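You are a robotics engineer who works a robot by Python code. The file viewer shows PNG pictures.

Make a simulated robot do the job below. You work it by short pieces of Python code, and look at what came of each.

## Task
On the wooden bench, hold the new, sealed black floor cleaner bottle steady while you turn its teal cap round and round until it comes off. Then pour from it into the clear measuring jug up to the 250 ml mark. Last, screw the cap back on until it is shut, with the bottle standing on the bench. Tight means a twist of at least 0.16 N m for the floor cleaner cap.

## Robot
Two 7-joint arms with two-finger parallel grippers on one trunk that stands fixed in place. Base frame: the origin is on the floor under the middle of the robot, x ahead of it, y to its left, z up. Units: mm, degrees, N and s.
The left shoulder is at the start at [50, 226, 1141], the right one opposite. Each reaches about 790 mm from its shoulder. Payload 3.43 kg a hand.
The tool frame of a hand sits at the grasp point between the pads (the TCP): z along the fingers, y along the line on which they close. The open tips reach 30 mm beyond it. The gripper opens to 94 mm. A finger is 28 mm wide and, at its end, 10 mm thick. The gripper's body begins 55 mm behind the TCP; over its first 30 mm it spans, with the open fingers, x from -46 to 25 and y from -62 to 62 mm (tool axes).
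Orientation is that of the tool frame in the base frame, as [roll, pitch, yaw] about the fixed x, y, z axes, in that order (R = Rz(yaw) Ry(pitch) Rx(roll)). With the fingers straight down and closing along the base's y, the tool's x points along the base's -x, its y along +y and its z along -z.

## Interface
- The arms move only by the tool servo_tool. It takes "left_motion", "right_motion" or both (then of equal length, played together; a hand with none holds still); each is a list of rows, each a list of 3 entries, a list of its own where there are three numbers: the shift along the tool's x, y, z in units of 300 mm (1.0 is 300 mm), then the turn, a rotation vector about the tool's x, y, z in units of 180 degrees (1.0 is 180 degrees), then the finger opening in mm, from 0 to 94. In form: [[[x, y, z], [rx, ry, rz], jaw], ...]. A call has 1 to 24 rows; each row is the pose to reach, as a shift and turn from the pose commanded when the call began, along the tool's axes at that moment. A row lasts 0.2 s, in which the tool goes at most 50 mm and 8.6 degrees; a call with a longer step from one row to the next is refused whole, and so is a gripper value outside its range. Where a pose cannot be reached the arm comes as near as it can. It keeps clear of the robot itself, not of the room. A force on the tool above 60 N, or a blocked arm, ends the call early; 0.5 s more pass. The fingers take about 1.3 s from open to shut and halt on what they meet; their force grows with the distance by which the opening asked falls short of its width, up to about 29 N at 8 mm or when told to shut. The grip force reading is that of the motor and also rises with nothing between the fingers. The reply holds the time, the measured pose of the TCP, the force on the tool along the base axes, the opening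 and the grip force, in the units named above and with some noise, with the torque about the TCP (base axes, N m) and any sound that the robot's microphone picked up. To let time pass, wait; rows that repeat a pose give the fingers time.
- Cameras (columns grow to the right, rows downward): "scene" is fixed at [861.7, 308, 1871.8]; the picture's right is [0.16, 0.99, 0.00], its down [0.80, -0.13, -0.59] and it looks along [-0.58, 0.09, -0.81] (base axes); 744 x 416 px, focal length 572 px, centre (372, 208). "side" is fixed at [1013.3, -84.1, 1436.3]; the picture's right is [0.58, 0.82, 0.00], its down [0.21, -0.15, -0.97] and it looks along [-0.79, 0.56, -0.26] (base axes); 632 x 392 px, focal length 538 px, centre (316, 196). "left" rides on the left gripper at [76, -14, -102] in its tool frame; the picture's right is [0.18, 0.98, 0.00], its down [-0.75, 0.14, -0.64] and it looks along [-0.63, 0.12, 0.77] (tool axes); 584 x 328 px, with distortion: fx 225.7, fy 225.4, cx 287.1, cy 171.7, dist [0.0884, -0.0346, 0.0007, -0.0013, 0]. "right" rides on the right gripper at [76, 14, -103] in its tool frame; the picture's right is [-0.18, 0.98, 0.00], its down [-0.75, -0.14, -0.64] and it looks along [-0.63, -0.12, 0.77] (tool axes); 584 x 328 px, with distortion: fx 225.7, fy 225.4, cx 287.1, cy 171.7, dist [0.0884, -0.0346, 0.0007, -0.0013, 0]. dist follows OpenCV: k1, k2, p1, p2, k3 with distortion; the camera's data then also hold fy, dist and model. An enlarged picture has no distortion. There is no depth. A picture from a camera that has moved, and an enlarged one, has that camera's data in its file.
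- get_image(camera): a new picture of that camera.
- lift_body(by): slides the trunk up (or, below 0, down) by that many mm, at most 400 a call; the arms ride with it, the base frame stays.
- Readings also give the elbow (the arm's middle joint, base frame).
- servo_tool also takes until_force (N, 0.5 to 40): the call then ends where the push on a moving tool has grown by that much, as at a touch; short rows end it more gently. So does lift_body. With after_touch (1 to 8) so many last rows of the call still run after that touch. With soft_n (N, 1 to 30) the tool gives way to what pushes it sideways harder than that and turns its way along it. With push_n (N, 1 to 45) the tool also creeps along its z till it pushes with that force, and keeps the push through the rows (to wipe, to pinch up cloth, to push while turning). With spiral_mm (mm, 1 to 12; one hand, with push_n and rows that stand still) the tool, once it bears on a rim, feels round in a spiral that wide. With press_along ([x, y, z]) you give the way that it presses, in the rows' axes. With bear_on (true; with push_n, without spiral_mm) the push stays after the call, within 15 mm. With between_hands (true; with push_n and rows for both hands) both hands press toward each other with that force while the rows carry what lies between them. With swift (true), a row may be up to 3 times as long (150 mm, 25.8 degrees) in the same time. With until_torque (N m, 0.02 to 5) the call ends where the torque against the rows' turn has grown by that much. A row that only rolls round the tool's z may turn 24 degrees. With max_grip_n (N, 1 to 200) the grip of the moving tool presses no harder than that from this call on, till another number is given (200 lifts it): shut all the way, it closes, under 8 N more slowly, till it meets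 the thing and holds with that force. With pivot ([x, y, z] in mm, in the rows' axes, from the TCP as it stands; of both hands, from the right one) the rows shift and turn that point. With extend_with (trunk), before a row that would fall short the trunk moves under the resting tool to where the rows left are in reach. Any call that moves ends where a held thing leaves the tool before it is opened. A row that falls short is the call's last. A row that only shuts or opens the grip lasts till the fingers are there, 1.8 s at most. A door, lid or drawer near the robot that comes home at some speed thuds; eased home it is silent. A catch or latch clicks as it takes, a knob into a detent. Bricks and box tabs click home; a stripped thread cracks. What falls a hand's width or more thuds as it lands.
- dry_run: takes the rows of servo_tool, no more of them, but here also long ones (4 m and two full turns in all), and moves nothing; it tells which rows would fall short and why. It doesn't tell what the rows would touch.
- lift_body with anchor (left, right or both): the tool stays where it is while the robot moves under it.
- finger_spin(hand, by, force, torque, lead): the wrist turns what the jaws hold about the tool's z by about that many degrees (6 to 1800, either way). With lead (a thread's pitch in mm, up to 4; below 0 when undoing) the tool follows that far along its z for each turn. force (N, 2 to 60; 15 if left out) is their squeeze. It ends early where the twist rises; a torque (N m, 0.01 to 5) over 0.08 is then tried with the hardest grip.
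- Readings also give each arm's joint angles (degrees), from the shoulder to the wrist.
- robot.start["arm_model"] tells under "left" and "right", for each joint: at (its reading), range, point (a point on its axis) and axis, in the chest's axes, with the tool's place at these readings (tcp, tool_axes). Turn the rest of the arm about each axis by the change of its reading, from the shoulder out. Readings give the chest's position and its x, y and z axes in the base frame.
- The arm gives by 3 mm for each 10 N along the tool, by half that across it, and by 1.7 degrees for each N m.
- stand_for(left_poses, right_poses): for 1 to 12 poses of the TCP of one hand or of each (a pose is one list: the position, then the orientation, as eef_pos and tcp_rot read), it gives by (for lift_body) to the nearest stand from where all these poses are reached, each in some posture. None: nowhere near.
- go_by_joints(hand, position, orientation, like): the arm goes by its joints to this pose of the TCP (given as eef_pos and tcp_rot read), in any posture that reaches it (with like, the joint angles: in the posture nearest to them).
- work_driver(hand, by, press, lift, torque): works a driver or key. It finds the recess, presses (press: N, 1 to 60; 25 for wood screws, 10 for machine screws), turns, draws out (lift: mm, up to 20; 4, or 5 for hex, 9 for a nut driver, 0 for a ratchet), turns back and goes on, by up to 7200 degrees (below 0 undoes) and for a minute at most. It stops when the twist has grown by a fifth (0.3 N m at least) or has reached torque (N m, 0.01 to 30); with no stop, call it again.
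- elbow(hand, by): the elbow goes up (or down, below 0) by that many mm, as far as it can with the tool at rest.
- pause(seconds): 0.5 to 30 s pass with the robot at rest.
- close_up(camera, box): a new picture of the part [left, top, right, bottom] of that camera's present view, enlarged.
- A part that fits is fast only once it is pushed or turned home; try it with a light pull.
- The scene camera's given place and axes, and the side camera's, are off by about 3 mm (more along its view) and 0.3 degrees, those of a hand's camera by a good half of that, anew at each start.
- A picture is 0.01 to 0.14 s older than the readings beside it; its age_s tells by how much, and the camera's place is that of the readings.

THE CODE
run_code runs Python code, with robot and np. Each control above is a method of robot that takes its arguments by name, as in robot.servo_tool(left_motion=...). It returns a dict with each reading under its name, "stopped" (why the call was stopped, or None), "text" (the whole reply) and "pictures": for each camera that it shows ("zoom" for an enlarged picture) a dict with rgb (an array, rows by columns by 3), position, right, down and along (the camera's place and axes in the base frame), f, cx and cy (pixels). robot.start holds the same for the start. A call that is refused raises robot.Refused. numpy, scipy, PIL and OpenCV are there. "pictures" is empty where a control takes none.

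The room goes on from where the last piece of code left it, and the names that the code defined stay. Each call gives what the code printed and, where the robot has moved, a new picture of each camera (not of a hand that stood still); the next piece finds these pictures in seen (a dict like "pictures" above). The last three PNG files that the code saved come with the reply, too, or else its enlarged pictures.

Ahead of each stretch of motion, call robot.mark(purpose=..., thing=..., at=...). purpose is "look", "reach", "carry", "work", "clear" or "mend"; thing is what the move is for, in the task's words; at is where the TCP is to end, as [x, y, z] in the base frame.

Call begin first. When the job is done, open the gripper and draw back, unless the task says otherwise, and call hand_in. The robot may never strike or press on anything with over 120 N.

Request:
begin()

```text
The code runs in /workdir/runs/start0.
clock: 0.0
left_eef_pos: [196.0, 205.5, 1350.7]
left_tcp_rot: [180.0, -0.1, 179.9]
left_contact_force: [0.5, 0.2, -0.6]
left_torque: [0.05, 0.0, 0.06]
left_grip_width: 93.8
left_gripper_force: 0.0
left_joint angles: [12.4, 146.3, 43.5, 97.0, -15.7, 115.2, -135.4]
left_elbow: [7.5, 383.5, 1399.3]
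right_eef_pos: [342.6, 52.7, 1299.0]
right_tcp_rot: [179.9, 0.1, -180.0]
right_contact_force: [0.1, -0.7, 0.0]
right_torque: [0.0, -0.01, 0.02]
right_grip_width: 94.1
right_gripper_force: 0.0
right_joint angles: [133.4, -1.6, -78.9, 62.2, -52.5, 115.2, -103.1]
right_elbow: [267.3, -193.4, 1351.2]
trunk travel left (down, up): [-169.0, 98.0]
chest position: [-0.3, 1.2, 1141.7]
chest axes: [[1.0, 0.0, 0.0], [0.0, 1.0, 0.0], [0.0, 0.0, 1.0]]
at 0 s; pictures: scene, right, left, side
```

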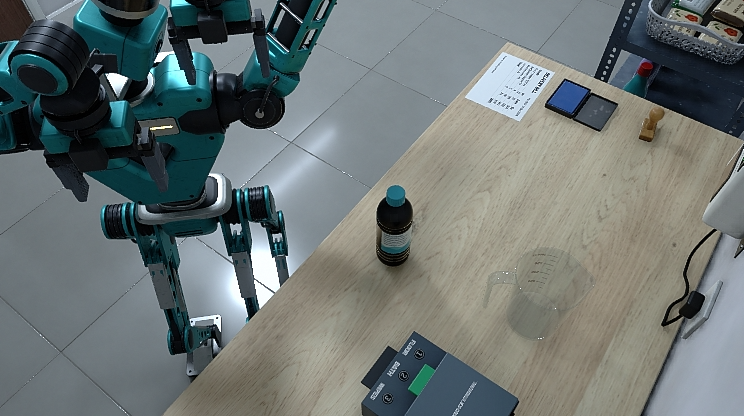

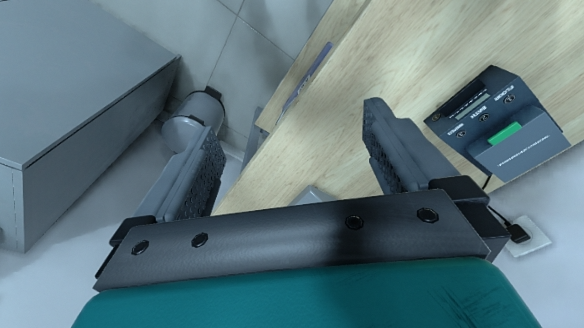

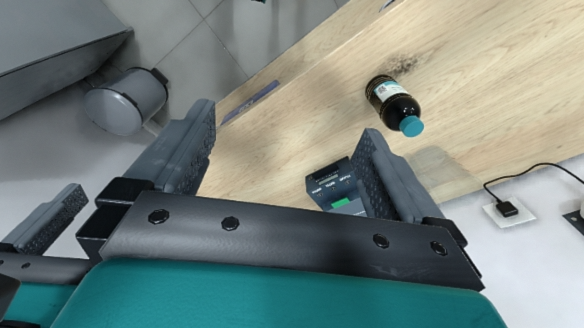

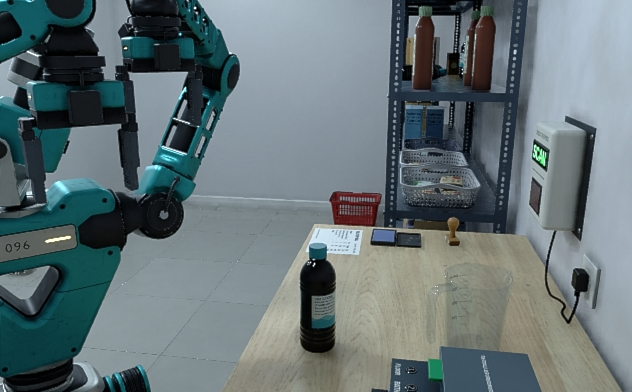

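```python
from PIL import Image
import json
print(robot.start.keys())
for k,v in robot.start.items():
    if k not in('pictures','text'): print(k,v)
for c,p in robot.start['pictures'].items():
    print(c,{k:v for k,v in p.items() if k!='rgb'})
z1=robot.close_up(camera='side',box=[260,230,380,365])
z2=robot.close_up(camera='side',box=[410,245,540,365])
z3=robot.close_up(camera='scene',box=[475,235,605,350])
for z in (z1,z2,z3):
    p=z['pictures']['zoom'];print({k:v for k,v in p.items() if k!='rgb'},p['rgb'].shape)
```

```text
dict_keys(['stopped', 'text', 'clock', 'left_eef_pos', 'left_tcp_rot', 'left_contact_force', 'left_torque', 'left_grip_width', 'left_gripper_force', 'left_joint angles', 'left_elbow', 'right_eef_pos', 'right_tcp_rot', 'right_contact_force', 'right_torque', 'right_grip_width', 'right_gripper_force', 'right_joint angles', 'right_elbow', 'trunk travel left (down, up)', 'chest position', 'chest axes', 'pictures', 'arm_model'])
stopped None
clock 0.0
left_eef_pos [196.0, 205.5, 1350.7]
left_tcp_rot [180.0, -0.1, 179.9]
left_contact_force [0.5, 0.2, -0.6]
left_torque [0.05, 0.0, 0.06]
left_grip_width 93.8
left_gripper_force 0.0
left_joint angles [12.4, 146.3, 43.5, 97.0, -15.7, 115.2, -135.4]
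left_elbow [7.5, 383.5, 1399.3]
right_eef_pos [342.6, 52.7, 1299.0]
right_tcp_rot [179.9, 0.1, -180.0]
right_contact_force [0.1, -0.7, 0.0]
right_torque [0.0, -0.01, 0.02]
right_grip_width 94.1
right_gripper_force 0.0
right_joint angles [133.4, -1.6, -78.9, 62.2, -52.5, 115.2, -103.1]
right_elbow [267.3, -193.4, 1351.2]
trunk travel left (down, up) [-169.0, 98.0]
chest position [-0.3, 1.2, 1141.7]
chest axes [[1.0, 0.0, 0.0], [0.0, 1.0, 0.0], [0.0, 0.0, 1.0]]
arm_model {'left': {'at': [12.38, 146.32, 43.46, 96.99, -15.75, 115.16, -135.38], 'range': [[-66.0, 170.0], [-23.0, 147.0], [-147.0, 147.0], [2.0, 144.0], [-164.0, 164.0], [-115.0, 115.0], [-172.0, 172.0]], 'point': [[50.0, 161.2, 0.0], [50.0, 225.6, 0.0], [33.7, 276.2, 74.1], [8.3, 382.7, 257.5], [66.9, 332.5, 314.9], [195.7, 205.4, 400.0], [195.7, 205.4, 345.0]], 'axis': [[0.0, -1.0, 0.0], [0.9767, 0.0, 0.2145], [0.1785, -0.5546, -0.8128], [0.7582, 0.604, -0.2456], [-0.6442, 0.6356, -0.4255], [0.7024, 0.7118, 0.0], [-0.0002, 0.0002, 1.0]], 'slides': [False, False, False, False, False, False, False], 'tcp': [195.7, 205.4, 210.0], 'tool_axes': [[-1.0, -0.0001, -0.0002], [-0.0001, 1.0, -0.0002], [0.0002, -0.0002, -1.0]]}, 'right': {'at': [133.36, -1.63, -78.91, 62.17, -52.52, 115.16, -103.08], 'range': [[-66.0, 170.0], [-23.0, 147.0], [-147.0, 147.0], [2.0, 144.0], [-164.0, 164.0], [-115.0, 115.0], [-172.0, 172.0]], 'point': [[50.0, -161.2, 0.0], [50.0, -225.6, 0.0], [116.2, -223.0, 62.5], [267.8, -197.4, 210.9], [301.3, -123.2, 262.1], [342.2, 52.9, 347.5], [342.2, 53.0, 292.5]], 'axis': [[0.0, -1.0, 0.0], [0.6866, 0.0, -0.7271], [0.7268, 0.0284, 0.6863], [-0.6698, -0.1923, 0.7173], [0.2046, 0.8807, 0.4271], [-0.974, 0.2264, -0.0004], [0.0009, 0.002, -1.0]], 'slides': [False, False, False, False, False, False, False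], 'tcp': [342.3, 53.3, 157.5], 'tool_axes': [[-1.0, 0.0001, -0.0009], [0.0001, 1.0, 0.002], [0.0009, 0.002, -1.0]]}}
scene {'position': array([ 861.7,  308. , 1871.8]), 'right': array([0.1567, 0.9876, 0.    ]), 'down': array([ 0.7961, -0.1263, -0.5918]), 'along': array([-0.5845,  0.0927, -0.8061]), 'f': 571.5, 'cx': 372.0, 'cy': 208.0, 'age_s': 0.115}
right {'position': array([ 266. ,   67.5, 1402. ]), 'right': array([0.1839, 0.983 , 0.    ]), 'down': array([ 0.7539, -0.1411,  0.6417]), 'along': array([ 0.6307, -0.118 , -0.767 ]), 'f': 225.7, 'cx': 287.1, 'cy': 171.7, 'fy': 225.4, 'dist': array([ 0.0884, -0.0346,  0.0007, -0.0013,  0.    ]), 'model': 'radial', 'age_s': 0.034}
left {'position': array([ 120.6,  191.8, 1454.9]), 'right': array([-0.1846,  0.9828, -0.0016]), 'down': array([0.7535, 0.1426, 0.6418]), 'along': array([ 0.631 ,  0.1173, -0.7669]), 'f': 225.7, 'cx': 287.1, 'cy': 171.7, 'fy': 225.4, 'dist': array([ 0.0884, -0.0346,  0.0007, -0.0013,  0.    ]), 'model': 'radial', 'age_s': 0.046}
side {'position': array([1013.3,  -84.1, 1436.3]), 'right': array([0.5778, 0.8162, 0.    ]), 'down': array([ 0.2123, -0.1503, -0.9656]), 'along': array([-0.7881,  0.5579, -0.2601]), 'f': 538.5, 'cx': 316.0, 'cy': 196.0, 'age_s': 0.115}
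{'position': array([1013.3,  -84.1, 1436.3]), 'right': array([0.5778, 0.8162, 0.    ]), 'down': array([ 0.2123, -0.1503, -0.9656]), 'along': array([-0.7881,  0.5579, -0.2601]), 'f': 1563.7, 'cx': 304.4, 'cy': -98.7, 'age_s': 0.115} (392, 632, 3)
{'position': array([1013.3,  -84.1, 1436.3]), 'right': array([0.5778, 0.8162, 0.    ]), 'down': array([ 0.2123, -0.1503, -0.9656]), 'along': array([-0.7881,  0.5579, -0.2601]), 'f': 1759.1, 'cx': -203.4, 'cy': -160.1, 'age_s': 0.115} (392, 632, 3)
{'position': array([ 861.7,  308. , 1871.8]), 'right': array([0.1567, 0.9876, 0.    ]), 'down': array([ 0.7961, -0.1263, -0.5918]), 'along': array([-0.5845,  0.0927, -0.8061]), 'f': 2067.2, 'cx': -235.7, 'cy': -97.7, 'age_s': 0.115} (416, 744, 3)
at 0 s; pictures: 002_zoom.png, 003_zoom.png, 004_zoom.png
```

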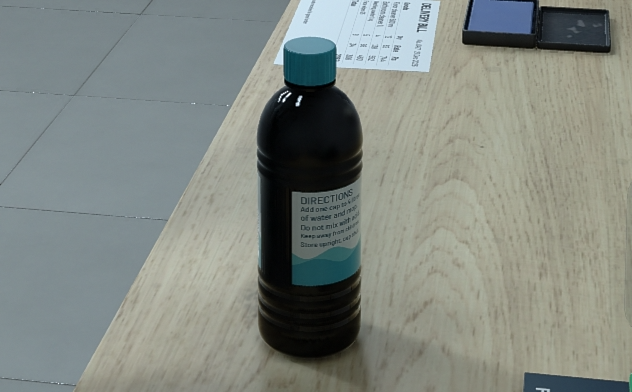

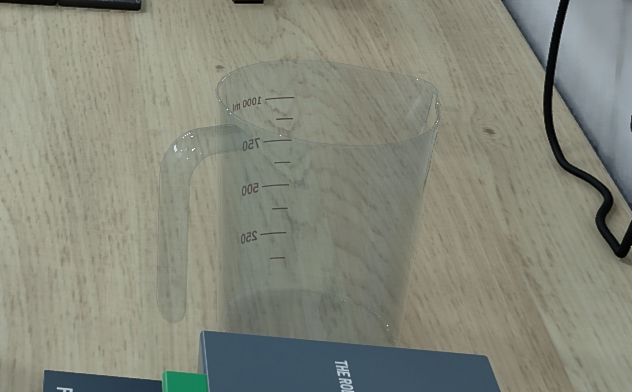

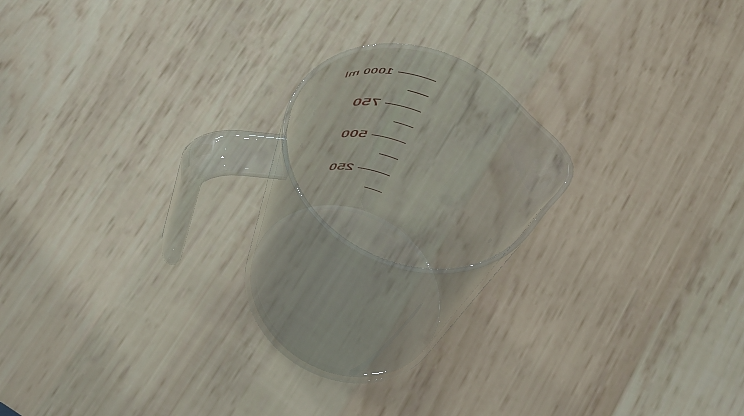

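```python
import cv2
from scipy.spatial.transform import Rotation as Rot
from scipy.optimize import least_squares
def ray(p,u,v):
    if 'dist' in p and p.get('dist') is not None:
        K=np.array([[p['f'],0,p['cx']],[0,p.get('fy',p['f']),p['cy']],[0,0,1]])
        x,y=cv2.undistortPoints(np.array([[[u,v]]],float),K,np.array(p['dist']))[0,0]
    else:
        x=(u-p['cx'])/p['f'];y=(v-p['cy'])/p['f']
    d=np.array(p['along'])+x*np.array(p['right'])+y*np.array(p['down'])
    return np.array(p['position'],float),d/np.linalg.norm(d)
def proj(p,X):
    X=np.atleast_2d(X)-np.array(p['position'])
    c=np.stack([X@np.array(p['right']),X@np.array(p['down']),X@np.array(p['along'])],1)
    if 'dist' in p and p.get('dist') is not None:
        K=np.array([[p['f'],0,p['cx']],[0,p.get('fy',p['f']),p['cy']],[0,0,1]])
        return cv2.projectPoints(c,np.zeros(3),np.zeros(3),K,np.array(p['dist']))[0][:,0]
    return np.stack([p['cx']+p['f']*c[:,0]/c[:,2],p['cy']+p['f']*c[:,1]/c[:,2]],1)
def tri(*rs):
    A=np.zeros((3,3));b=np.zeros(3)
    for o,d in rs:
        M=np.eye(3)-np.outer(d,d);A+=M;b+=M@o
    X=np.linalg.solve(A,b)
    return X,[round(float(np.linalg.norm(np.cross(X-o,d))),1) for o,d in rs]
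def onz(r,z):
    o,d=r;return o+d*(z-o[2])/d[2]
def zoom(cam,box): return robot.close_up(camera=cam,box=list(map(int,box)))['pictures']['zoom']
def save(p,name,s=1):
    a=p['rgb'] if isinstance(p,dict) else p
    im=Image.fromarray(np.asarray(a).astype(np.uint8))
    if s!=1: im=im.resize((int(im.width*s),int(im.height*s)),Image.LANCZOS)
    im.save(name)
sb=z1['pictures']['zoom'];sj=z2['pictures']['zoom'];cj=z3['pictures']['zoom']
cb=zoom('scene',[345,178,445,272])
lb=zoom('left',[350,62,440,147])
sc=zoom('side',[285,235,350,290])
for p in(cb,lb,sc): print({k:v for k,v in p.items() if k!='rgb'})
save(cb,'a.png',1.5);save(lb,'b.png',1.5);save(sc,'c.png',1.5)
```

```text
{'position': array([ 861.7,  308. , 1871.8]), 'right': array([0.1567, 0.9876, 0.    ]), 'down': array([ 0.7961, -0.1263, -0.5918]), 'along': array([-0.5845,  0.0927, -0.8061]), 'f': 2529.1, 'cx': 270.2, 'cy': 132.8, 'age_s': 0.115}
{'position': array([ 120.6,  191.8, 1454.9]), 'right': array([-0.1846,  0.9828, -0.0016]), 'down': array([0.7535, 0.1426, 0.6418]), 'along': array([ 0.631 ,  0.1173, -0.7669]), 'f': 885.1, 'cx': -119.9, 'cy': 421.7, 'age_s': 0.046}
{'position': array([1013.3,  -84.1, 1436.3]), 'right': array([0.5778, 0.8162, 0.    ]), 'down': array([ 0.2123, -0.1503, -0.9656]), 'along': array([-0.7881,  0.5579, -0.2601]), 'f': 3838.1, 'cx': 305.3, 'cy': -278.0, 'age_s': 0.115}
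at 0 s; pictures: a.png, b.png, c.png
```

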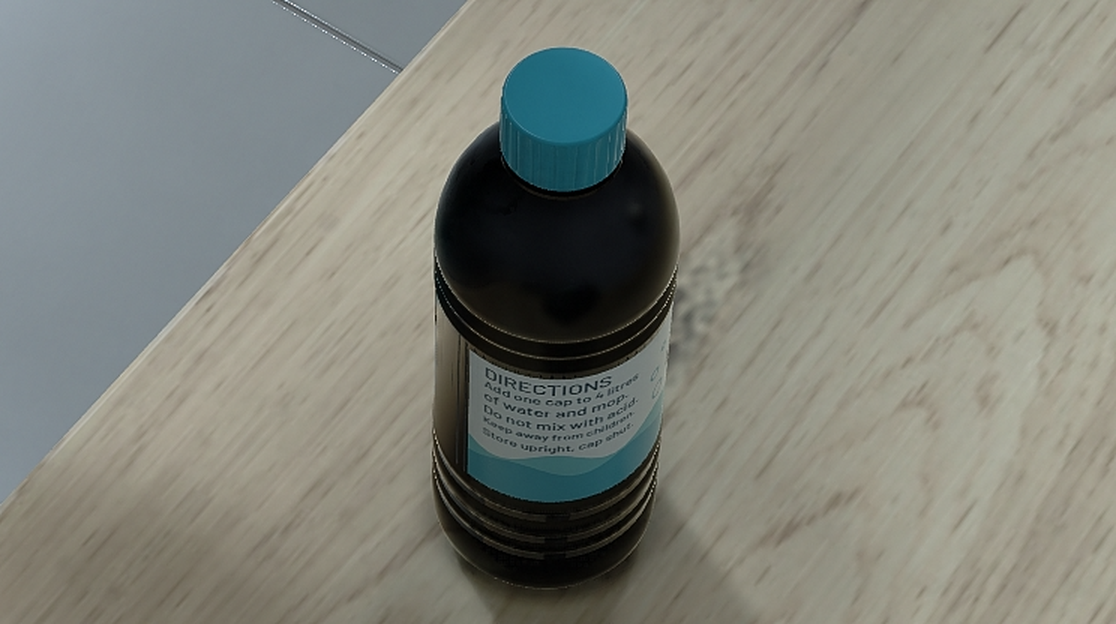

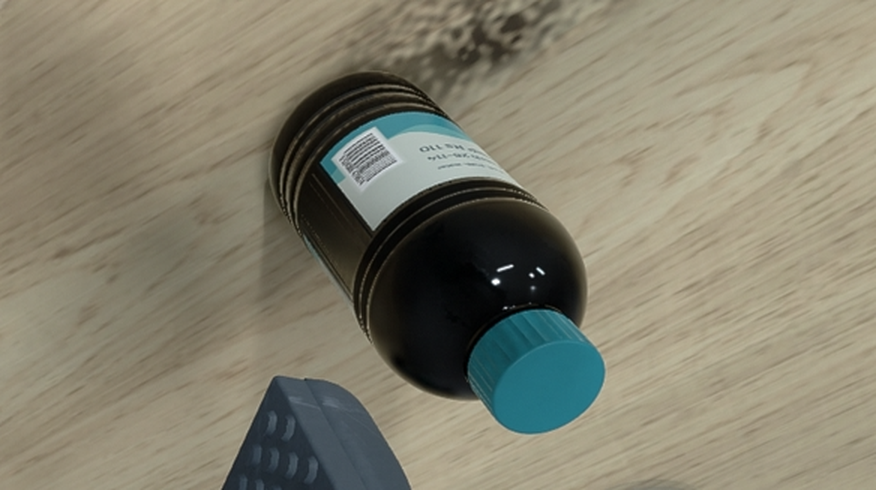

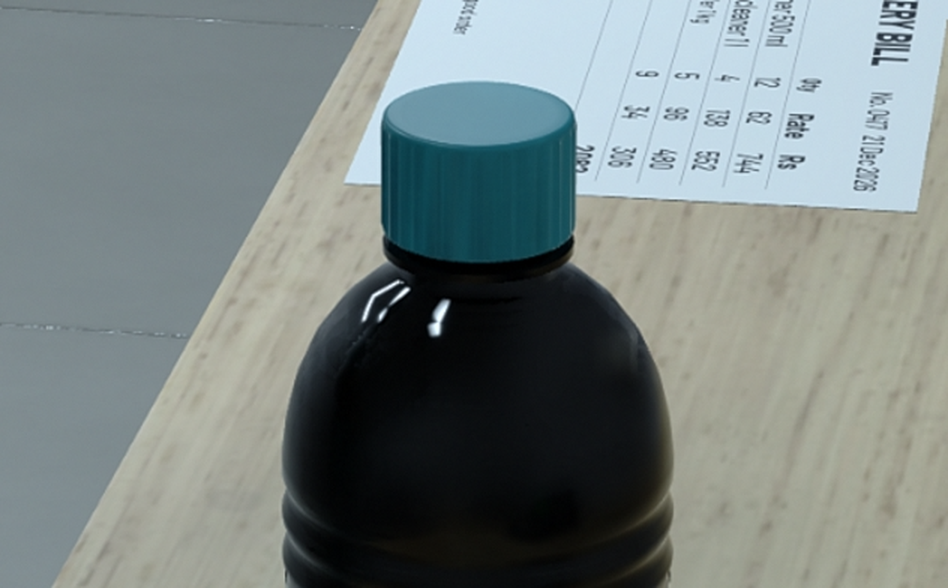

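```python
r1=ray(cb,565/1.5,95/1.5);r2=ray(lb,549/1.5,386/1.5);r3=ray(sc,479/1.5,114/1.5)
print('cap',tri(r1,r2,r3),tri(r1,r3),tri(r1,r2),tri(r2,r3))
cap=tri(r1,r2,r3)[0]
for p,w in((cb,126/1.5),(sc,195/1.5),(cb,245/1.5),(sc,390/1.5)):
    print('width',w/p['f']*((cap-p['position'])@p['along']))
# jug marks
for n,a,b in (('1000L',(265,99),(398,72)),('1000R',(294,97),(436,81)),('750L',(263,142),(385,103)),('500L',(262,186),(371,135)),('250L',(260,234),(358,168)),('250R',(287,232),(389,176)),('125R',(285,257),(381,192)),('spout',(436,85),(572,172))):
    print(n,tri(ray(sj,*a),ray(cj,*b)))
S=robot.start['pictures']
# paper corner
pc=zoom('scene',[455,40,675,160]);ps=zoom('side',[295,205,475,265])
save(pc,'a.png',1.5);save(ps,'b.png',1.5)
save(S['scene'],'c.png',2)
```

```text
cap (array([ 275.99811544,  442.65773816, 1100.67912508]), [0.2, 0.7, 0.6]) (array([ 275.66991511,  442.50201038, 1100.17878437]), [0.1, 0.1]) (array([ 276.15109005,  442.78991856, 1101.06660957]), [0.4, 0.4]) (array([ 275.91325126,  442.78361924, 1100.68948646]), [0.6, 0.6])
width 32.43042550084992
width 32.5919848616713
width 63.05916069609708
width 65.1839697233426
1000L (array([ 393.33026961,  690.56776706, 1022.46947425]), [0.2, 0.2])
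1000R (array([ 401.01044062,  706.92720176, 1022.36914129]), [0.2, 0.2])
750L (array([394.52935755, 690.32508014, 995.64999894]), [0.3, 0.3])
500L (array([397.05131003, 689.03405375, 968.78770236]), [0.2, 0.2])
250L (array([398.62640479, 688.91898655, 938.16695516]), [0.4, 0.4])
250R (array([406.30033476, 703.07729374, 938.67749746]), [0.1, 0.1])
125R (array([406.64705306, 702.72127399, 922.4575568 ]), [0.0, 0.0])
spout (array([ 470.16391675,  740.27343068, 1045.99107929]), [0.6, 0.6])
at 0 s; pictures: a.png, b.png, c.png
```

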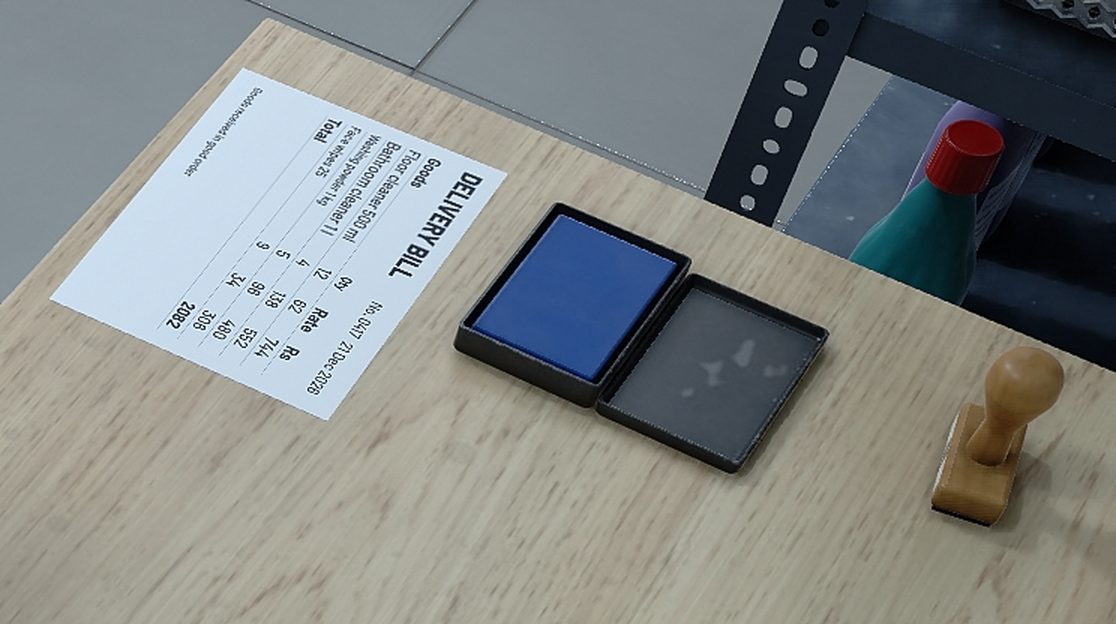

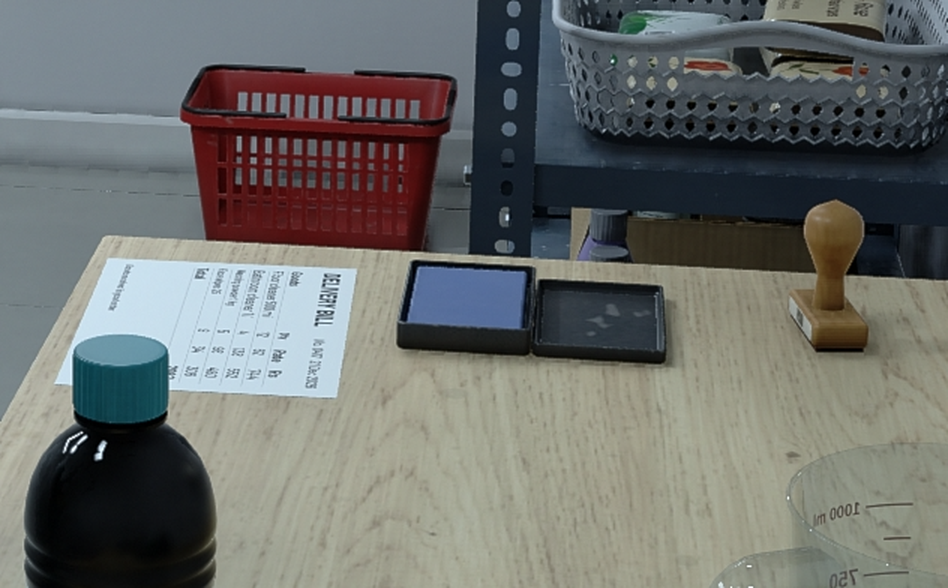

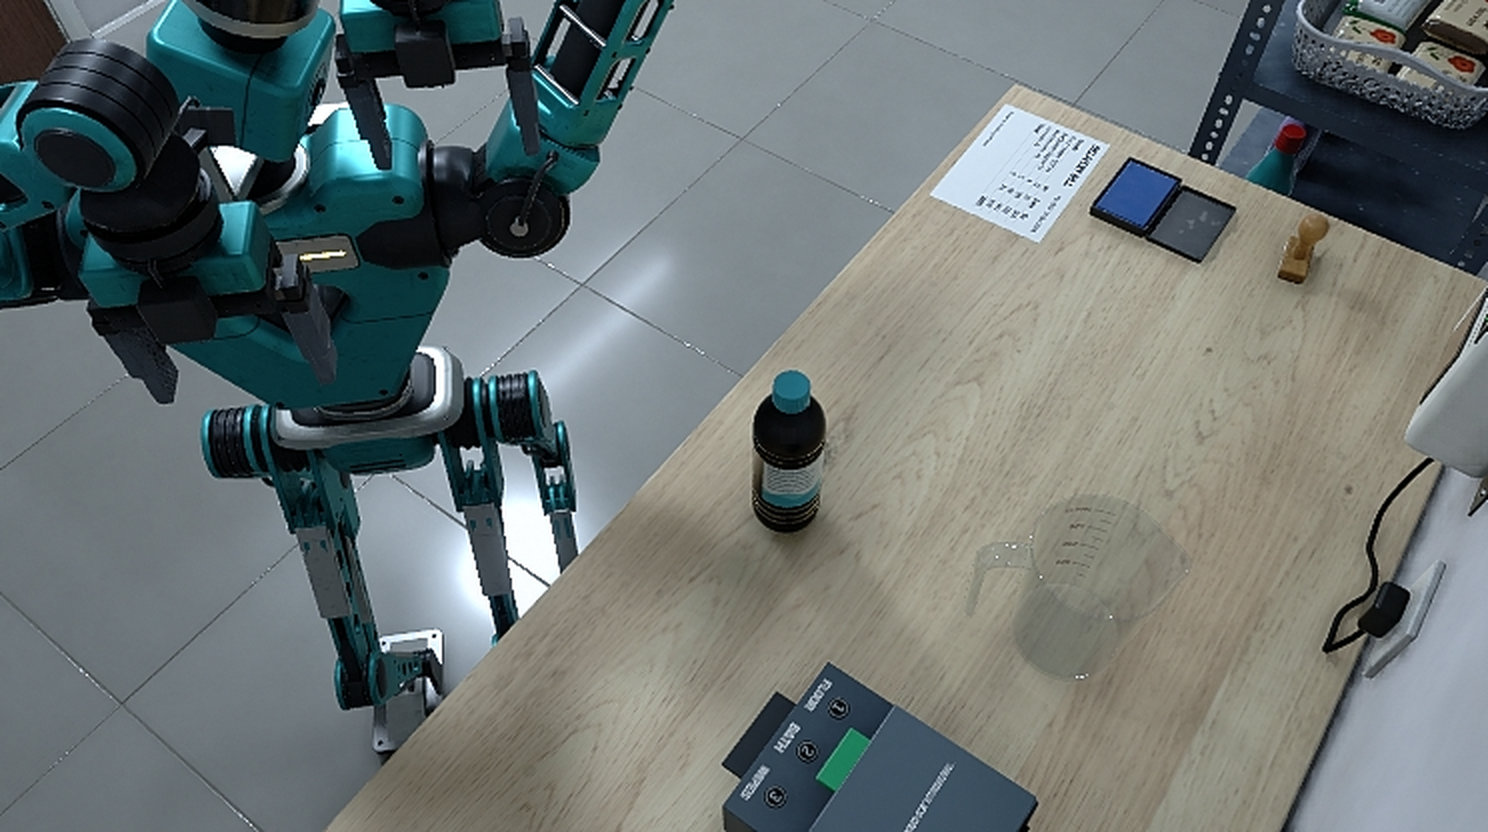

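```python
np.set_printoptions(precision=1,suppress=True)
for a,b in (((244,69),(108,258)),((505,171),(357,269)),((328,421),(335,397)),((50,299),(55,383))):
    print(tri(ray(pc,a[0]/1.5,a[1]/1.5),ray(ps,b[0]/1.5,b[1]/1.5)))
ZB=902
C=S['scene']
for n,uv in (('edge1',(1020,86)),('edge2',(326,832)),('far',(1484,280)),('back',(1283,832)),('back2',(1440,460))):
    print(n,onz(ray(C,uv[0]/2,uv[1]/2),ZB))
print('box',tri(ray(C,893/2,704/2),ray(sj,202,331)),tri(ray(C,1037/2,797/2),ray(sj,488,355)),tri(ray(C,828/2,662/2),ray(sj,45,371)))
# jug rim
pts=[(283,135),(292,92),(325,58),(375,44),(430,50),(480,77),(296,190),(340,238),(400,266),(460,270),(500,255)]
P=np.array([onz(ray(cj,*q),1046) for q in pts])
def fitc(P):
    r=least_squares(lambda x:np.hypot(P[:,0]-x[0],P[:,1]-x[1])-x[2],[*P[:,:2].mean(0),50]);return r.x,r.fun
print(fitc(P))
pts2=[(217,88),(235,68),(290,60),(350,66),(235,118),(280,137),(340,146),(400,141),(430,128)]
for z in(1036,1041,1046,1050):
    print(z,fitc(np.array([onz(ray(cj,*q),z) for q in pts]))[0],fitc(np.array([onz(ray(sj,*q),z) for q in pts2])))
pts3=[(246,275),(262,330),(310,370),(370,381),(420,355),(440,310),(275,222),(330,205)]
print(fitc(np.array([onz(ray(cj,*q),ZB+2) for q in pts3])))
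print('handle',tri(ray(cj,172,262),ray(sj,172,321)),tri(ray(cj,200,150),ray(sj,180,142)))
# bottle heights
def hz(p,u,v,c,r):
    o,d=ray(p,u,v);oc=o[:2]-c[:2];a=d[:2]@d[:2];b=oc@d[:2];cc=oc@oc-r*r
    t=(-b-np.sqrt(max(b*b-a*cc,0)))/a;return o+t*d
print('capbottom',hz(sc,479/1.5,262/1.5,cap,16.3),'captop',hz(sc,479/1.5,148/1.5,cap,16.3),'ring',hz(sc,479/1.5,278/1.5,cap,16.3))
for v in(163,172,192,285,298,312,322,356): print(v,hz(sb,310,v,cap,32))
```

```text
(array([-293.4,  840.4,  900.4]), [1.2, 1.2])
(array([-193.9,  947.6,  900.7]), [0.3, 0.3])
(array([-39.7, 804.7, 901.1]), [1.1, 1.1])
(array([-139.3,  697.1,  901.6]), [0.7, 0.7])
edge1 [-323.8  869.3  902. ]
edge2 [527.5   9.5 902. ]
far [ 100.1 1292.9  902. ]
back [652.  794.5 902. ]
back2 [ 325.3 1114.4  902. ]
box (array([ 535.6,  479.1, 1012.4]), [1.0, 1.0]) (array([ 622.9,  568.5, 1011.8]), [0.3, 0.3]) (array([476. , 440.7, 975.1]), [0.2, 0.2])
(array([449. , 671.3,  58.5]), array([-1. ,  0.4,  1.1,  0.6,  0.2, -1.7, -0.3, -0.5, -0.2,  0.7,  0.6]))
1036 [444.  675.7  59.2] (array([433.8, 689.9,  60. ]), array([-1.7,  1.1,  0.3, -0.4,  0. ,  0.8,  0.2, -0.7,  0.2]))
1041 [446.5 673.5  58.8] (array([441. , 680.2,  59.3]), array([-1.6,  1.1,  0.3, -0.4,  0. ,  0.8,  0.2, -0.7,  0.2]))
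1046 [449.  671.3  58.5] (array([448.3, 670.6,  58.5]), array([-1.6,  1.1,  0.3, -0.4,  0. ,  0.8,  0.2, -0.7,  0.2]))
1050 [451.  669.5  58.2] (array([454.1, 662.8,  57.9]), array([-1.6,  1.1,  0.3, -0.4,  0. ,  0.8,  0.2, -0.6,  0.2]))
(array([449.1, 672. ,  48.8]), array([-0.1,  0.2,  0. ,  0.3, -0.6,  0.2, -0.3,  0.3]))
handle (array([430.8, 581.8, 931.5]), [1.7, 1.7]) (array([ 428.2,  579.7, 1038.1]), [0.1, 0.1])
capbottom [ 289.   432.9 1080.3] captop [ 289.   432.9 1100.4] ring [ 289.   432.9 1077.5]
163 [ 301.8  423.7 1036.5]
172 [ 301.8  423.7 1030.6]
192 [ 301.8  423.7 1017.3]
285 [301.8 423.8 954.5]
298 [301.9 423.8 945.5]
312 [301.9 423.8 935.8]
322 [301.9 423.8 928.9]
356 [301.9 423.8 905. ]
at 0 s; pictures: none, as the robot has not moved
```

```python
AM=robot.start['arm_model']
def fk(h,q,cz=1141.7):
    m=AM[h];R=np.eye(3);t=np.zeros(3);pts=[]
    for i in range(7):
        p=np.array(m['point'][i]);a=np.array(m['axis'][i]);a=a/np.linalg.norm(a)
        pts.append(R@p+t)
        Ri=Rot.from_rotvec(a*np.radians(q[i]-m['at'][i])).as_matrix()
        t=R@(p-Ri@p)+t;R=R@Ri
    off=np.array([0,0,cz])
    return R@np.array(m['tcp'])+t+off,R@np.array(m['tool_axes']).T,np.array(pts)+off
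def ik(h,p,R,q0,cz=1141.7,w=0.02,qref=None):
    rg=np.array(AM[h]['range']);qref=np.array(q0 if qref is None else qref,float)
    def f(q):
        P,Q,_=fk(h,q,cz);return np.r_[P-p,300*Rot.from_matrix(Q@R.T).as_rotvec(),w*(q-qref)]
    r=least_squares(f,np.clip(q0,rg[:,0]+.1,rg[:,1]-.1),bounds=(rg[:,0],rg[:,1]))
    return r.x,np.linalg.norm(r.fun[:6])
def Rside(yaw,roll=0,pitch=0):
    a=np.radians(yaw);z=np.array([np.cos(a),np.sin(a),0]);x=np.array([0,0,1.]);y=np.cross(z,x)
    return np.stack([x,y,z],1)@Rot.from_euler('z',roll,degrees=True).as_matrix()@Rot.from_euler('y',-pitch,degrees=True).as_matrix()
def Rdown(yaw): return Rot.from_euler('z',yaw,degrees=True).as_matrix()@np.diag([-1.,1,-1])
def rpy(R):
    import warnings
    with warnings.catch_warnings():
        warnings.simplefilter('ignore');return [float(v) for v in Rot.from_matrix(R).as_euler('xyz',degrees=True)]
def Rof(e): return Rot.from_euler('xyz',e,degrees=True).as_matrix()
print(fk('left',[0,0,0,2,0,0,0]));print(fk('right',[0,0,0,2,0,0,0]))
for e in(2,10,15,20,30,40,50): 
    _,_,pt=fk('right',[0,0,0,e,0,0,0]);print(e,np.linalg.norm(pt[5]-pt[1]))
ZB=901
e1=onz(ray(C,510,43),ZB);e2=onz(ray(C,163,416),ZB);ed=(e2-e1)/np.linalg.norm(e2-e1);nrm=np.array([-ed[1],ed[0],0]);e0=nrm@e1;print(nrm*100,e0)
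B0=np.array([276,442.6,986.])
for cz in(1141.7,1200,1235):
  print('cz',cz)
  for W in([440,190],[420,215],[400,235]):
    for z in(1112,1150):
        q,e=ik('right',np.array([*W,z]),Rdown(45),[100,0,-80,40,-60,90,-60],cz)
        print(W,round(nrm[:2]@W-e0),z,q,round(e,1),fk('right',q,cz)[2][3])
  for yaw in(-30,-10,10,30,45):
    q,e=ik('left',B0,Rside(yaw),[0,40,0,100,0,0,0],cz);print('L',yaw,q,round(e,1),fk('left',q,cz)[2][3])
  for yaw in(-45,-30,-10,10):
    q,e=ik('left',np.array([430,200,986]),Rside(yaw),[0,40,0,100,0,0,0],cz);print('LW',yaw,q,round(e,1),fk('left',q,cz)[2][3])
```

```text
(array([ 67. , 225.6, 353.4]), array([[-1., -0.,  0.],
       [-0.,  1.,  0.],
       [-0.,  0., -1.]]), array([[  50. ,  161.2, 1141.7],
       [  50. ,  225.6, 1141.7],
       [  50. ,  225.6, 1050.5],
       [  70. ,  225.5,  837.8],
       [  53.4,  225.5,  743.1],
       [  60.3,  225.5,  543.3],
       [  62.3,  225.5,  488.3]]))
(array([  66.8, -225.6,  353.4]), array([[-1.,  0.,  0.],
       [ 0.,  1., -0.],
       [-0., -0., -1.]]), array([[  50. , -161.2, 1141.7],
       [  50. , -225.6, 1141.7],
       [  50. , -225.6, 1050.6],
       [  69.9, -225.6,  837.9],
       [  53.2, -225.6,  743.2],
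       [  60.2, -225.6,  543.3],
       [  62.1, -225.7,  488.4]]))
2 598.453117237689
10 599.0517296295885
15 597.9437901803683
20 595.6979371462005
30 587.8117644880627
40 575.4532810750914
50 558.7166279260317
[71.1 70.4  0. ] 381.03261454340895
cz 1141.7
[440, 190] 65 1112 [ 112.5  -23.   -90.    42.5  -69.5   97.3 -157.8] 18.3 [ 301.3  -88.5 1245.6]
[440, 190] 65 1150 [ 117.2  -23.   -90.    40.   -65.6   99.4 -159.4] 25.0 [ 291.9  -88.5 1265.8]
[420, 215] 69 1112 [ 113.6  -23.   -90.    47.4  -67.8   94.6 -153.1] 30.5 [ 299.2  -88.5 1250.5]
[420, 215] 69 1150 [ 118.4  -23.   -90.    44.7  -63.6   96.7 -154.8] 36.5 [ 289.1  -88.5 1271.2]
[400, 235] 69 1112 [ 114.8  -23.   -90.    51.5  -66.3   92.3 -149.1] 40.7 [ 296.8  -88.5 1255.7]
[400, 235] 69 1150 [ 119.8  -23.   -90.    48.8  -61.7   94.3 -151. ] 45.9 [ 285.9  -88.5 1276.9]
L -30 [-45.6  26.3  58.4 115.2 -43.9  61.  -79. ] 0.0 [-132.   375.7  949.1]
L -10 [-51.5  17.2  56.3 128.2 -51.7  37.3 -75.9] 0.0 [-166.3  331.5  955.4]
L 10 [-61.4  17.2  46.5 139.6 -66.2   3.2 -66.5] 0.0 [-194.6  329.3  992.9]
L 30 [-62.5  26.7  30.9 144.  -56.7 -35.1 -83.3] 13.9 [-178.7  371.4 1003.3]
L 45 [-48.8  26.9  17.2 144.  -57.7 -57.3 -96. ] 21.6 [-139.2  368.4  950.5]
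LW -45 [-10.5  56.5  -6.4 125.2 -59.   13.8 -67.5] 0.0 [ 38.5 477.6 971.2]
LW -30 [ -2.8  68.6 -26.2 133.1 -48.8 -19.7 -75.7] 0.0 [  62.1  505.3 1021.9]
LW -10 [  2.2  56.6 -35.2 138.8 -38.8 -47.8 -99.1] 0.0 [ 73.  473.  965.7]
LW 10 [   3.9   36.4  -39.   137.4  -48.2  -69.  -113.7] 0.0 [ 82.8 395.7 891.3]
cz 1200
[440, 190] 65 1112 [ 104.7  -23.   -90.    45.6  -76.3   94.2 -155.7] 11.2 [ 313.   -88.5 1269. ]
[440, 190] 65 1150 [ 109.8  -23.   -90.    43.7  -71.8   96.1 -157. ] 15.4 [ 305.8  -88.5 1292.2]
[420, 215] 69 1112 [ 105.5  -23.   -90.    50.6  -75.3   91.8 -150.8] 24.4 [ 312.   -88.5 1272.6]
[420, 215] 69 1150 [ 110.9  -23.   -90.    48.6  -70.3   93.6 -152.2] 28.0 [ 304.1  -88.5 1296.8]
[400, 235] 69 1112 [ 106.3  -23.   -90.    54.9  -74.3   89.8 -146.7] 35.4 [ 310.9  -88.5 1276.4]
[400, 235] 69 1150 [ 111.9  -23.   -90.    52.8  -68.9   91.3 -148.2] 38.5 [ 302.2  -88.5 1301.6]
L -30 [-45.3  25.7  50.3 108.1 -41.7  61.6 -90.8] 0.0 [-131.1  371.1 1003.1]
L -10 [-48.6  14.6  48.9 120.5 -48.1  40.  -89.3] 0.0 [-159.1  316.9  998.3]
L 10 [ -66.    25.8   34.1  130.9 -120.8  -15.5  -15.6] 0.1 [-188.7  367.9 1075.6]
L 30 [-59.2  23.2  22.6 137.5 -70.3 -33.8 -75.9] 0.0 [-177.7  352.5 1042.6]
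L 45 [-50.7  26.8  11.3 139.  -65.6 -58.  -87.7] 0.0 [-146.1  365.9 1014. ]
LW -45 [-13.1  45.   -6.1 117.7 -56.5  21.9 -81.5] 0.0 [ 20.1 438.9 984.8]
LW -30 [-12.1  54.8 -20.2 125.  -68.3  -9.9 -68.7] 0.0 [  30.4  469.7 1019.1]
LW -10 [ -6.5  49.6 -33.1 130.2 -53.1 -39.7 -92.5] 0.0 [ 43.6 450.  994.2]
LW 10 [  -5.3   32.   -35.9  128.9  -59.1  -58.7 -105.8] 0.0 [ 41.8 376.6 935.7]
cz 1235
[440, 190] 65 1112 [  99.8  -23.   -90.    46.9  -80.9   92.5 -154.8] 8.6 [ 317.9  -88.5 1281.2]
[440, 190] 65 1150 [ 105.1  -23.   -90.    45.5  -76.    94.3 -155.8] 11.5 [ 312.5  -88.5 1305.9]
[420, 215] 69 1112 [ 100.3  -23.   -90.    51.9  -80.2   90.4 -149.8] 22.2 [ 317.5  -88.5 1283.6]
[420, 215] 69 1150 [ 105.9  -23.   -90.    50.5  -74.9   92.  -150.9] 24.6 [ 311.5  -88.5 1309.6]
[400, 235] 69 1112 [ 100.9  -23.   -90.    56.2  -79.5   88.6 -145.6] 33.6 [ 317.   -88.5 1286.2]
[400, 235] 69 1150 [ 106.8  -23.   -90.    54.7  -73.8   89.9 -146.8] 35.6 [ 310.3  -88.5 1313.5]
L -30 [-44.3  25.9  45.5 102.9 -40.3  62.4 -97.6] 0.0 [-126.7  370.9 1034. ]
L -10 [-46.6  13.6  45.3 115.  -45.9  42.  -96.6] 0.0 [-152.4  310.8 1024.1]
L 10 [ -66.    31.4   26.8  124.9 -117.4  -24.7  -20. ] 0.0 [-175.4  391.6 1115.1]
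L 30 [-57.5  24.7  17.5 131.1 -80.3 -36.4 -66.8] 0.0 [-170.3  358.1 1071.8]
L 45 [-49.1  25.7   7.8 132.4 -72.  -57.1 -81.3] 0.0 [-143.2  359.7 1041.6]
LW -45 [-13.8  39.5  -6.3 112.3 -54.3  26.4 -89.6] 0.0 [  13.2  417.2 1001.2]
LW -30 [-18.   37.6  -9.9 119.3 -69.    5.4 -79.7] 0.0 [ -6.3 408.4 998.1]
LW -10 [-10.4  44.6 -31.2 124.2 -62.6 -34.5 -87. ] 0.0 [  26.5  431.5 1011.9]
LW 10 [ -9.   29.1 -34.2 123.  -66.  -53.5 -99.8] 0.0 [ 24.1 363.4 964.7]
at 0 s; pictures: none, as the robot has not moved
```

```python
for d in(55,65,75,85):
  for y in(110,130,150,170):
    x=(e0+d-nrm[1]*y)/nrm[0]
    out=[]
    for z in(1112,1145):
        q,e=ik('right',np.array([x,y,z]),Rdown(0),[100,-20,-80,40,-60,90,-100],1235)
        out.append((q,round(e,1)))
    r=robot.stand_for(right_poses=[[x,y,1112]+rpy(Rdown(0)),[x,y,1145]+rpy(Rdown(0))])
    print(d,round(x),y,out[0][1],out[1],r['text'][:200])
```

```text
55 505 110 0.0 (array([ 104.2,  -15.7,  -94.3,   41. ,  -74.9,   95. , -123.1]), np.float64(0.0)) by: None
55 485 130 0.0 (array([ 104.7,  -17.4,  -93.8,   43.2,  -74.4,   94.7, -119.3]), np.float64(0.0)) by: None
55 465 150 0.0 (array([ 105.2,  -19.6,  -93.4,   44.4,  -73.9,   94.3, -115.9]), np.float64(0.0)) by: None
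55 445 170 0.0 (array([ 105.7,  -22.2,  -92.9,   44.7,  -73.4,   94.1, -112.9]), np.float64(0.0)) by: None
65 519 110 0.0 (array([ 103.7,  -19.1,  -94.9,   32.5,  -75.1,   95.9, -128.2]), np.float64(0.0)) by: None
65 499 130 0.0 (array([ 104.2,  -20.2,  -94.4,   35.6,  -74.7,   95.4, -123.9]), np.float64(0.0)) by: None
65 479 150 0.0 (array([ 104.7,  -22.1,  -93.9,   37.5,  -74.2,   95.1, -120.2]), np.float64(0.0)) by: None
65 459 170 0.6 (array([ 103.8,  -23. ,  -90.1,   40.8,  -77.6,   95.6, -115.5]), np.float64(3.3)) by: None
75 533 110 0.0 (array([ 101.8,  -23. ,  -90.5,   22.8,  -81. ,   97.8, -133.6]), np.float64(2.1)) by: None
75 513 130 0.0 (array([ 102.3,  -23. ,  -90.3,   28.2,  -80.2,   97.3, -128.2]), np.float64(2.4)) by: None
75 493 150 1.7 (array([ 102.8,  -23. ,  -90.1,   33.5,  -79.3,   96.5, -122.9]), np.float64(4.8)) by: None
75 473 170 6.5 (array([ 103.4,  -23. ,  -90. ,   38.6,  -78.3,   95.3, -117.8]), np.float64(9.3)) by: None
85 547 110 7.4 (array([ 101.5,  -23. ,  -90.1,   21.1,  -81.9,   97.1, -135.4]), np.float64(11.0)) by: None
85 527 130 7.0 (array([ 101.9,  -23. ,  -90.1,   26.3,  -80.9,   96.7, -130.1]), np.float64(10.4)) by: None
85 507 150 8.8 (array([ 102.4,  -23. ,  -90. ,   31.4,  -79.9,   95.9, -125. ]), np.float64(12.0)) by: None
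85 487 170 12.8 (array([ 103. ,  -23. ,  -90. ,   36.5,  -78.9,   94.9, -119.9]), np.float64(15.7)) by: None
at 0 s; pictures: scene, side
```

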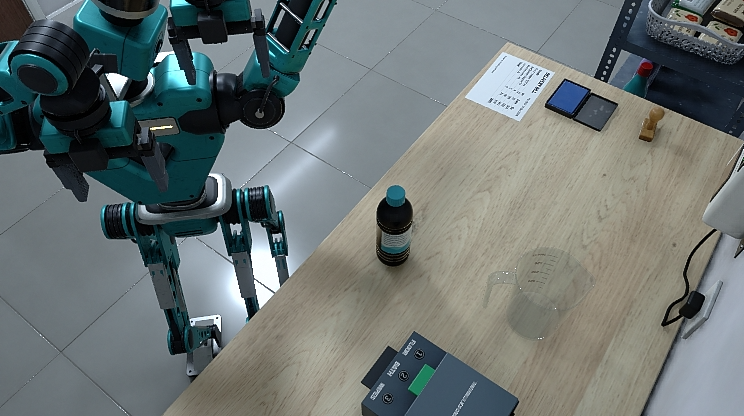

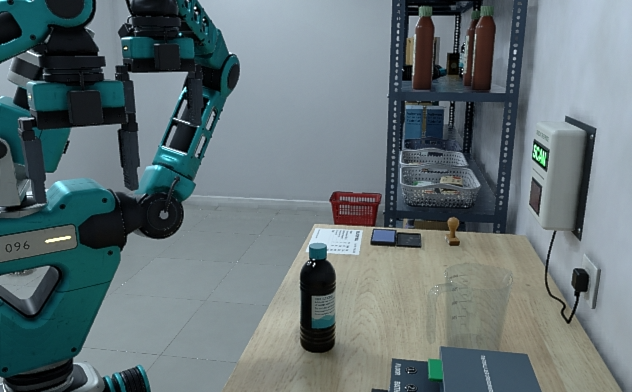

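```python
CMD={'left':[np.array([195.7,205.4,1351.]),Rdown(0),94.],'right':[np.array([342.4,53,1299.]),Rdown(0),94.]}
def rows_of(h,poses):
    p0,R0,_=CMD[h]
    return [[[float(v) for v in R0.T@(np.array(p)-p0)/300],[float(v) for v in Rot.from_matrix(R0.T@R).as_rotvec()/np.pi],float(j)] for p,R,j in poses]
for P in([485,130,1145],[499,130,1145],[465,150,1145],[470,130,1112],[450,130,1112],[420,110,1112]):
    r=robot.dry_run(right_motion=rows_of('right',[(P,Rdown(0),60)]));print(P,r['text'])
    print('   stand',robot.stand_for(right_poses=[P+rpy(Rdown(0))])['text'])
```

```text
[485, 130, 1145] right hand would fall short: row 1 (row 1: joint 2 at its end (1 is at the shoulder); short by 11.0 mm and 0.0 degrees; the last pose is in reach with the trunk moved by 50.0 mm; with extend_with the robot looks for a place from which the rows are in reach)
   stand by: None
[499, 130, 1145] right hand would fall short: row 1 (row 1: the arm would meet the robot's body; short by 31.0 mm and 0.0 degrees; the last pose is in reach with the trunk moved by 50.0 mm; with extend_with the robot looks for a place from which the rows are in reach)
   stand by: None
[465, 150, 1145] right hand would fall short: row 1 (row 1: the arm would meet the robot's body; short by 22.0 mm and 0.0 degrees; the last pose is in reach with the trunk moved by 50.0 mm; with extend_with the robot looks for a place from which the rows are in reach)
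   stand by: None
[470, 130, 1112] every row is in reach
   stand by: None
[450, 130, 1112] every row is in reach
   stand by: 0.0
[420, 110, 1112] every row is in reach
   stand by: 0.0
at 0 s; pictures: scene, side
```

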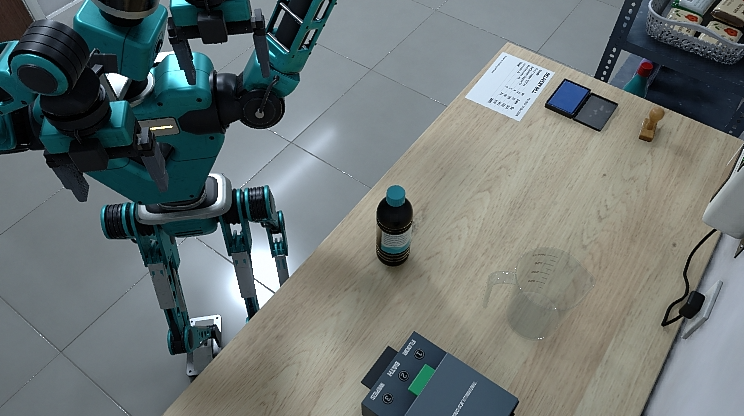

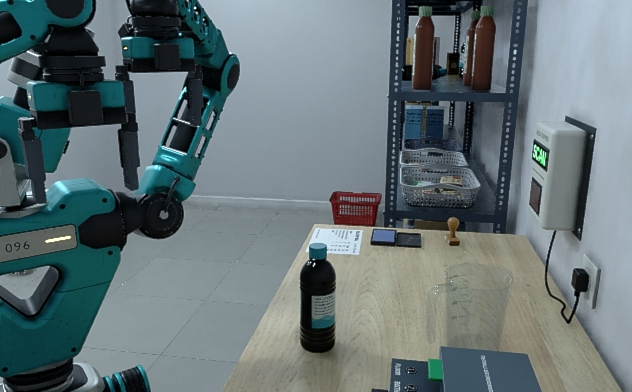

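```python
for P in([490,130],[497,130],[480,142],[505,118]):
    ps=[(P+[1170-90],Rdown(0),60),(P+[1105-90],Rdown(0),60),(P+[1105-90],Rdown(-90),60),(P+[1105-90],Rdown(0),60),(P+[1105-90],Rdown(90),60)]
    r=robot.dry_run(right_motion=rows_of('right',ps));print(P,round(nrm[:2]@P-e0),r['text'])
CZ=1231.7
q0=np.array(AM['left']['at'])
for yaw in(-30,-20,-10):
    Rg=Rside(yaw);pre=B0-Rg[:,2]*85+[0,0,25]
    q1,e=ik('left',pre,Rg,[-40,45,45,90,-45,70,-97],CZ);print(yaw,q1,e)
Rg=Rside(-20);pre=B0-Rg[:,2]*85+[0,0,25];q1,e=ik('left',pre,Rg,[-40,45,45,90,-45,70,-97],CZ)
for s in np.linspace(0,1,11):
    P,R,pt=fk('left',q0+(q1-q0)*s,CZ);print(round(s,1),P,R[:,2]*10,R[:,0]*10,pt[3],pt[5])
J=np.array([448.8,671.2,1046.])
for yaw,sg in((45,1),(30,1),(60,1),(-40,-1)):
    q=np.array([-30,40,20,100,-60,20,-90.])
    print('yaw',yaw)
    for t in(0,30,50,70,85):
        R=Rside(yaw,sg*t);m=Rside(yaw)[:,1]*sg
        lip=J+[0,0,35]-m*(20+max(0,55-t)*1.8)
        p=lip-R[:,0]*112-R[:,1]*sg*12
        q,e=ik('left',p,R,q,CZ);print(t,p,q,round(e,1),fk('left',q,CZ)[2][3])
```

```text
[490, 130] 59 right hand would fall short: row 5 (row 5: joint 7 at its end (1 is at the shoulder); short by 2.0 mm and 36.0 degrees; another posture of the arm reaches the last pose; with extend_with the robot looks for a place from which the rows are in reach)
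[497, 130] 64 right hand would fall short: row 5 (row 5: joint 7 at its end (1 is at the shoulder); short by 1.0 mm and 38.0 degrees; another posture of the arm reaches the last pose; with extend_with the robot looks for a place from which the rows are in reach)
[480, 142] 60 right hand would fall short: row 5 (row 5: joint 7 at its end (1 is at the shoulder); short by 1.0 mm and 35.0 degrees; another posture of the arm reaches the last pose; with extend_with the robot looks for a place from which the rows are in reach)
[505, 118] 61 right hand would fall short: row 5 (row 5: joint 7 at its end (1 is at the shoulder); short by 0.0 mm and 40.0 degrees; another posture of the arm reaches the last pose; with extend_with the robot looks for a place from which the rows are in reach)
-30 [-51.6  23.6  58.1  99.2 -35.   75.1 -96.5] 0.003284934646919955
-20 [-53.7  14.7  58.7 108.2 -37.   65.2 -96.1] 0.005030353295114082
-10 [-55.1   5.9  57.8 116.7 -39.7  55.2 -96.3] 0.006808686967978501
0.0 [ 195.7  205.4 1441.7] [  0.  -0. -10.] [-10.  -0.  -0.] [   8.3  382.7 1489.2] [ 195.7  205.4 1631.7]
0.1 [ 229.5  233.3 1422.9] [-0.3 -2.4 -9.7] [-10.   -0.3   0.4] [  42.1  437.6 1450.1] [ 235.2  279.6 1607.1]
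0.2 [ 260.8  260.3 1397. ] [-0.5 -4.8 -8.8] [-9.9 -0.8  1. ] [  66.1  481.5 1396. ] [ 270.6  351.2 1563.6]
0.3 [ 287.8  287.4 1364.5] [-0.5 -6.8 -7.3] [-9.7 -1.5  2. ] [  76.5  512.1 1331.4] [ 296.4  417.2 1503. ]
0.4 [ 309.   315.1 1325.7] [ 0.  -8.4 -5.4] [-9.2 -2.2  3.3] [  71.   527.8 1262.2] [ 308.1  474.6 1429. ]
0.5 [ 322.4  343.8 1280.9] [ 1.1 -9.3 -3.4] [-8.3 -2.7  4.8] [  49.5  527.9 1194.8] [ 302.2  521.  1346.3]
0.6 [ 325.8  373.2 1230.5] [ 2.6 -9.5 -1.6] [-7.1 -3.   6.4] [  13.9  512.2 1135.2] [ 277.1  554.3 1260.9]
0.7 [ 316.8  402.5 1175.8] [ 4.4 -9.  -0.2] [-5.5 -2.8  7.9] [ -32.   481.5 1088.6] [ 233.1  573.1 1179.1]
0.8 [ 293.1  430.2 1118.7] [ 6.4 -7.7  0.6] [-3.6 -2.3  9. ] [ -83.2  437.6 1058.4] [ 172.2  576.4 1107. ]
0.9 [ 253.1  454.2 1062.4] [ 8.1 -5.8  0.7] [-1.7 -1.3  9.8] [-133.6  382.6 1046.3] [  98.6  564.1 1049.7]
1.0 [ 196.1  471.7 1011. ] [ 9.4 -3.4  0. ] [-0.  0. 10.] [-177.2  319.4 1052. ] [  17.6  536.7 1011. ]
yaw 45
0 [356.2 763.8 969. ] [ -7.8  33.7  44.9  70.4 -59.2   2.6 -91.9] 0.0 [ 30.9 405.7 986.9]
30 [355.9 764.1 990. ] [ -16.1   40.7   38.7   74.1  -65.9   -5.8 -102.5] 0.0 [   3.2  433.2 1013.9]
50 [ 362.2  757.8 1018.2] [ -28.1   51.7   32.6   79.5  -54.9  -18.1 -116.5] 0.0 [ -19.8  470.8 1065.1]
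70 [ 357.3  762.7 1054. ] [ -42.6   60.5   36.9   83.4  -47.1  -24.  -131.2] 0.0 [ -32.4  496.  1118.5]
85 [ 355.   765.  1083.2] [ -54.7   64.7   45.2   86.2  -41.   -26.2 -145.2] 0.0 [ -37.4  506.3 1152.4]
yaw 30
0 [383.3 784.6 969. ] [   0.2   43.1   43.4   49.7  -47.3   26.8 -104.4] 0.0 [  65.1  443.2 1019.2]
30 [383.1 785.  990. ] [  -1.1   43.    45.7   54.4  -55.9   25.5 -125.3] 0.0 [  60.   443.3 1019. ]
50 [ 387.5  777.3 1018.2] [  -5.    44.    45.    62.   -62.7   21.  -133.3] 0.0 [  45.8  446.9 1022.6]
70 [ 384.1  783.2 1054. ] [  -9.    47.8   45.8   65.8  -69.1   19.3 -141.3] 0.0 [  33.6  460.1 1038.2]
85 [ 382.5  786.1 1083.2] [ -12.7   51.1   46.7   68.5  -74.2   18.  -146.1] 0.0 [  23.9  471.2 1053.6]
yaw 60
0 [335.4 736.7 969. ] [-13.2  30.9  37.5  82.9 -55.2 -24.4 -92.6] 0.0 [  7.3 392.1 980.3]
30 [335.  736.9 990. ] [ -22.    40.9   31.3   86.3  -48.6  -34.4 -114.9] 0.0 [ -17.8  432.4 1018.7]
50 [ 342.7  732.5 1018.2] [ -28.5   49.6   28.7   90.5  -40.8  -42.5 -132.2] 0.0 [ -25.1  463.1 1056.5]
70 [ 336.8  735.9 1054. ] [ -39.6   57.1   33.9   95.   -32.9  -47.1 -149.7] 0.0 [ -36.6  486.7 1101.1]
85 [ 333.9  737.5 1083.2] [ -48.5   60.9   41.1   98.   -27.2  -49.1 -164.7] 0.0 [ -42.1  497.4 1130. ]
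yaw -40
0 [364.6 570.8 969. ] [  -7.6   52.    26.4   48.2  -38.4   88.7 -103.7] 0.0 [  44.   470.4 1050.7]
30 [364.3 570.5 990. ] [-13.5  55.5  25.1  53.3 -30.9  84.9 -73.2] 0.0 [  29.   480.8 1066.9]
50 [ 370.1  577.4 1018.2] [-16.5  60.   24.3  55.2 -25.3  82.8 -52. ] 0.0 [  26.3  492.7 1087.4]
70 [ 365.7  572.1 1054. ] [-27.8  62.9  31.7  63.6 -20.   78.4 -29.6] 0.0 [   4.8  500.8 1109.5]
85 [ 363.6  569.6 1083.2] [-35.7  64.7  38.7  68.3 -17.2  76.  -12.4] 0.0 [  -6.5  505.7 1126.5]
at 0 s; pictures: scene, side
```

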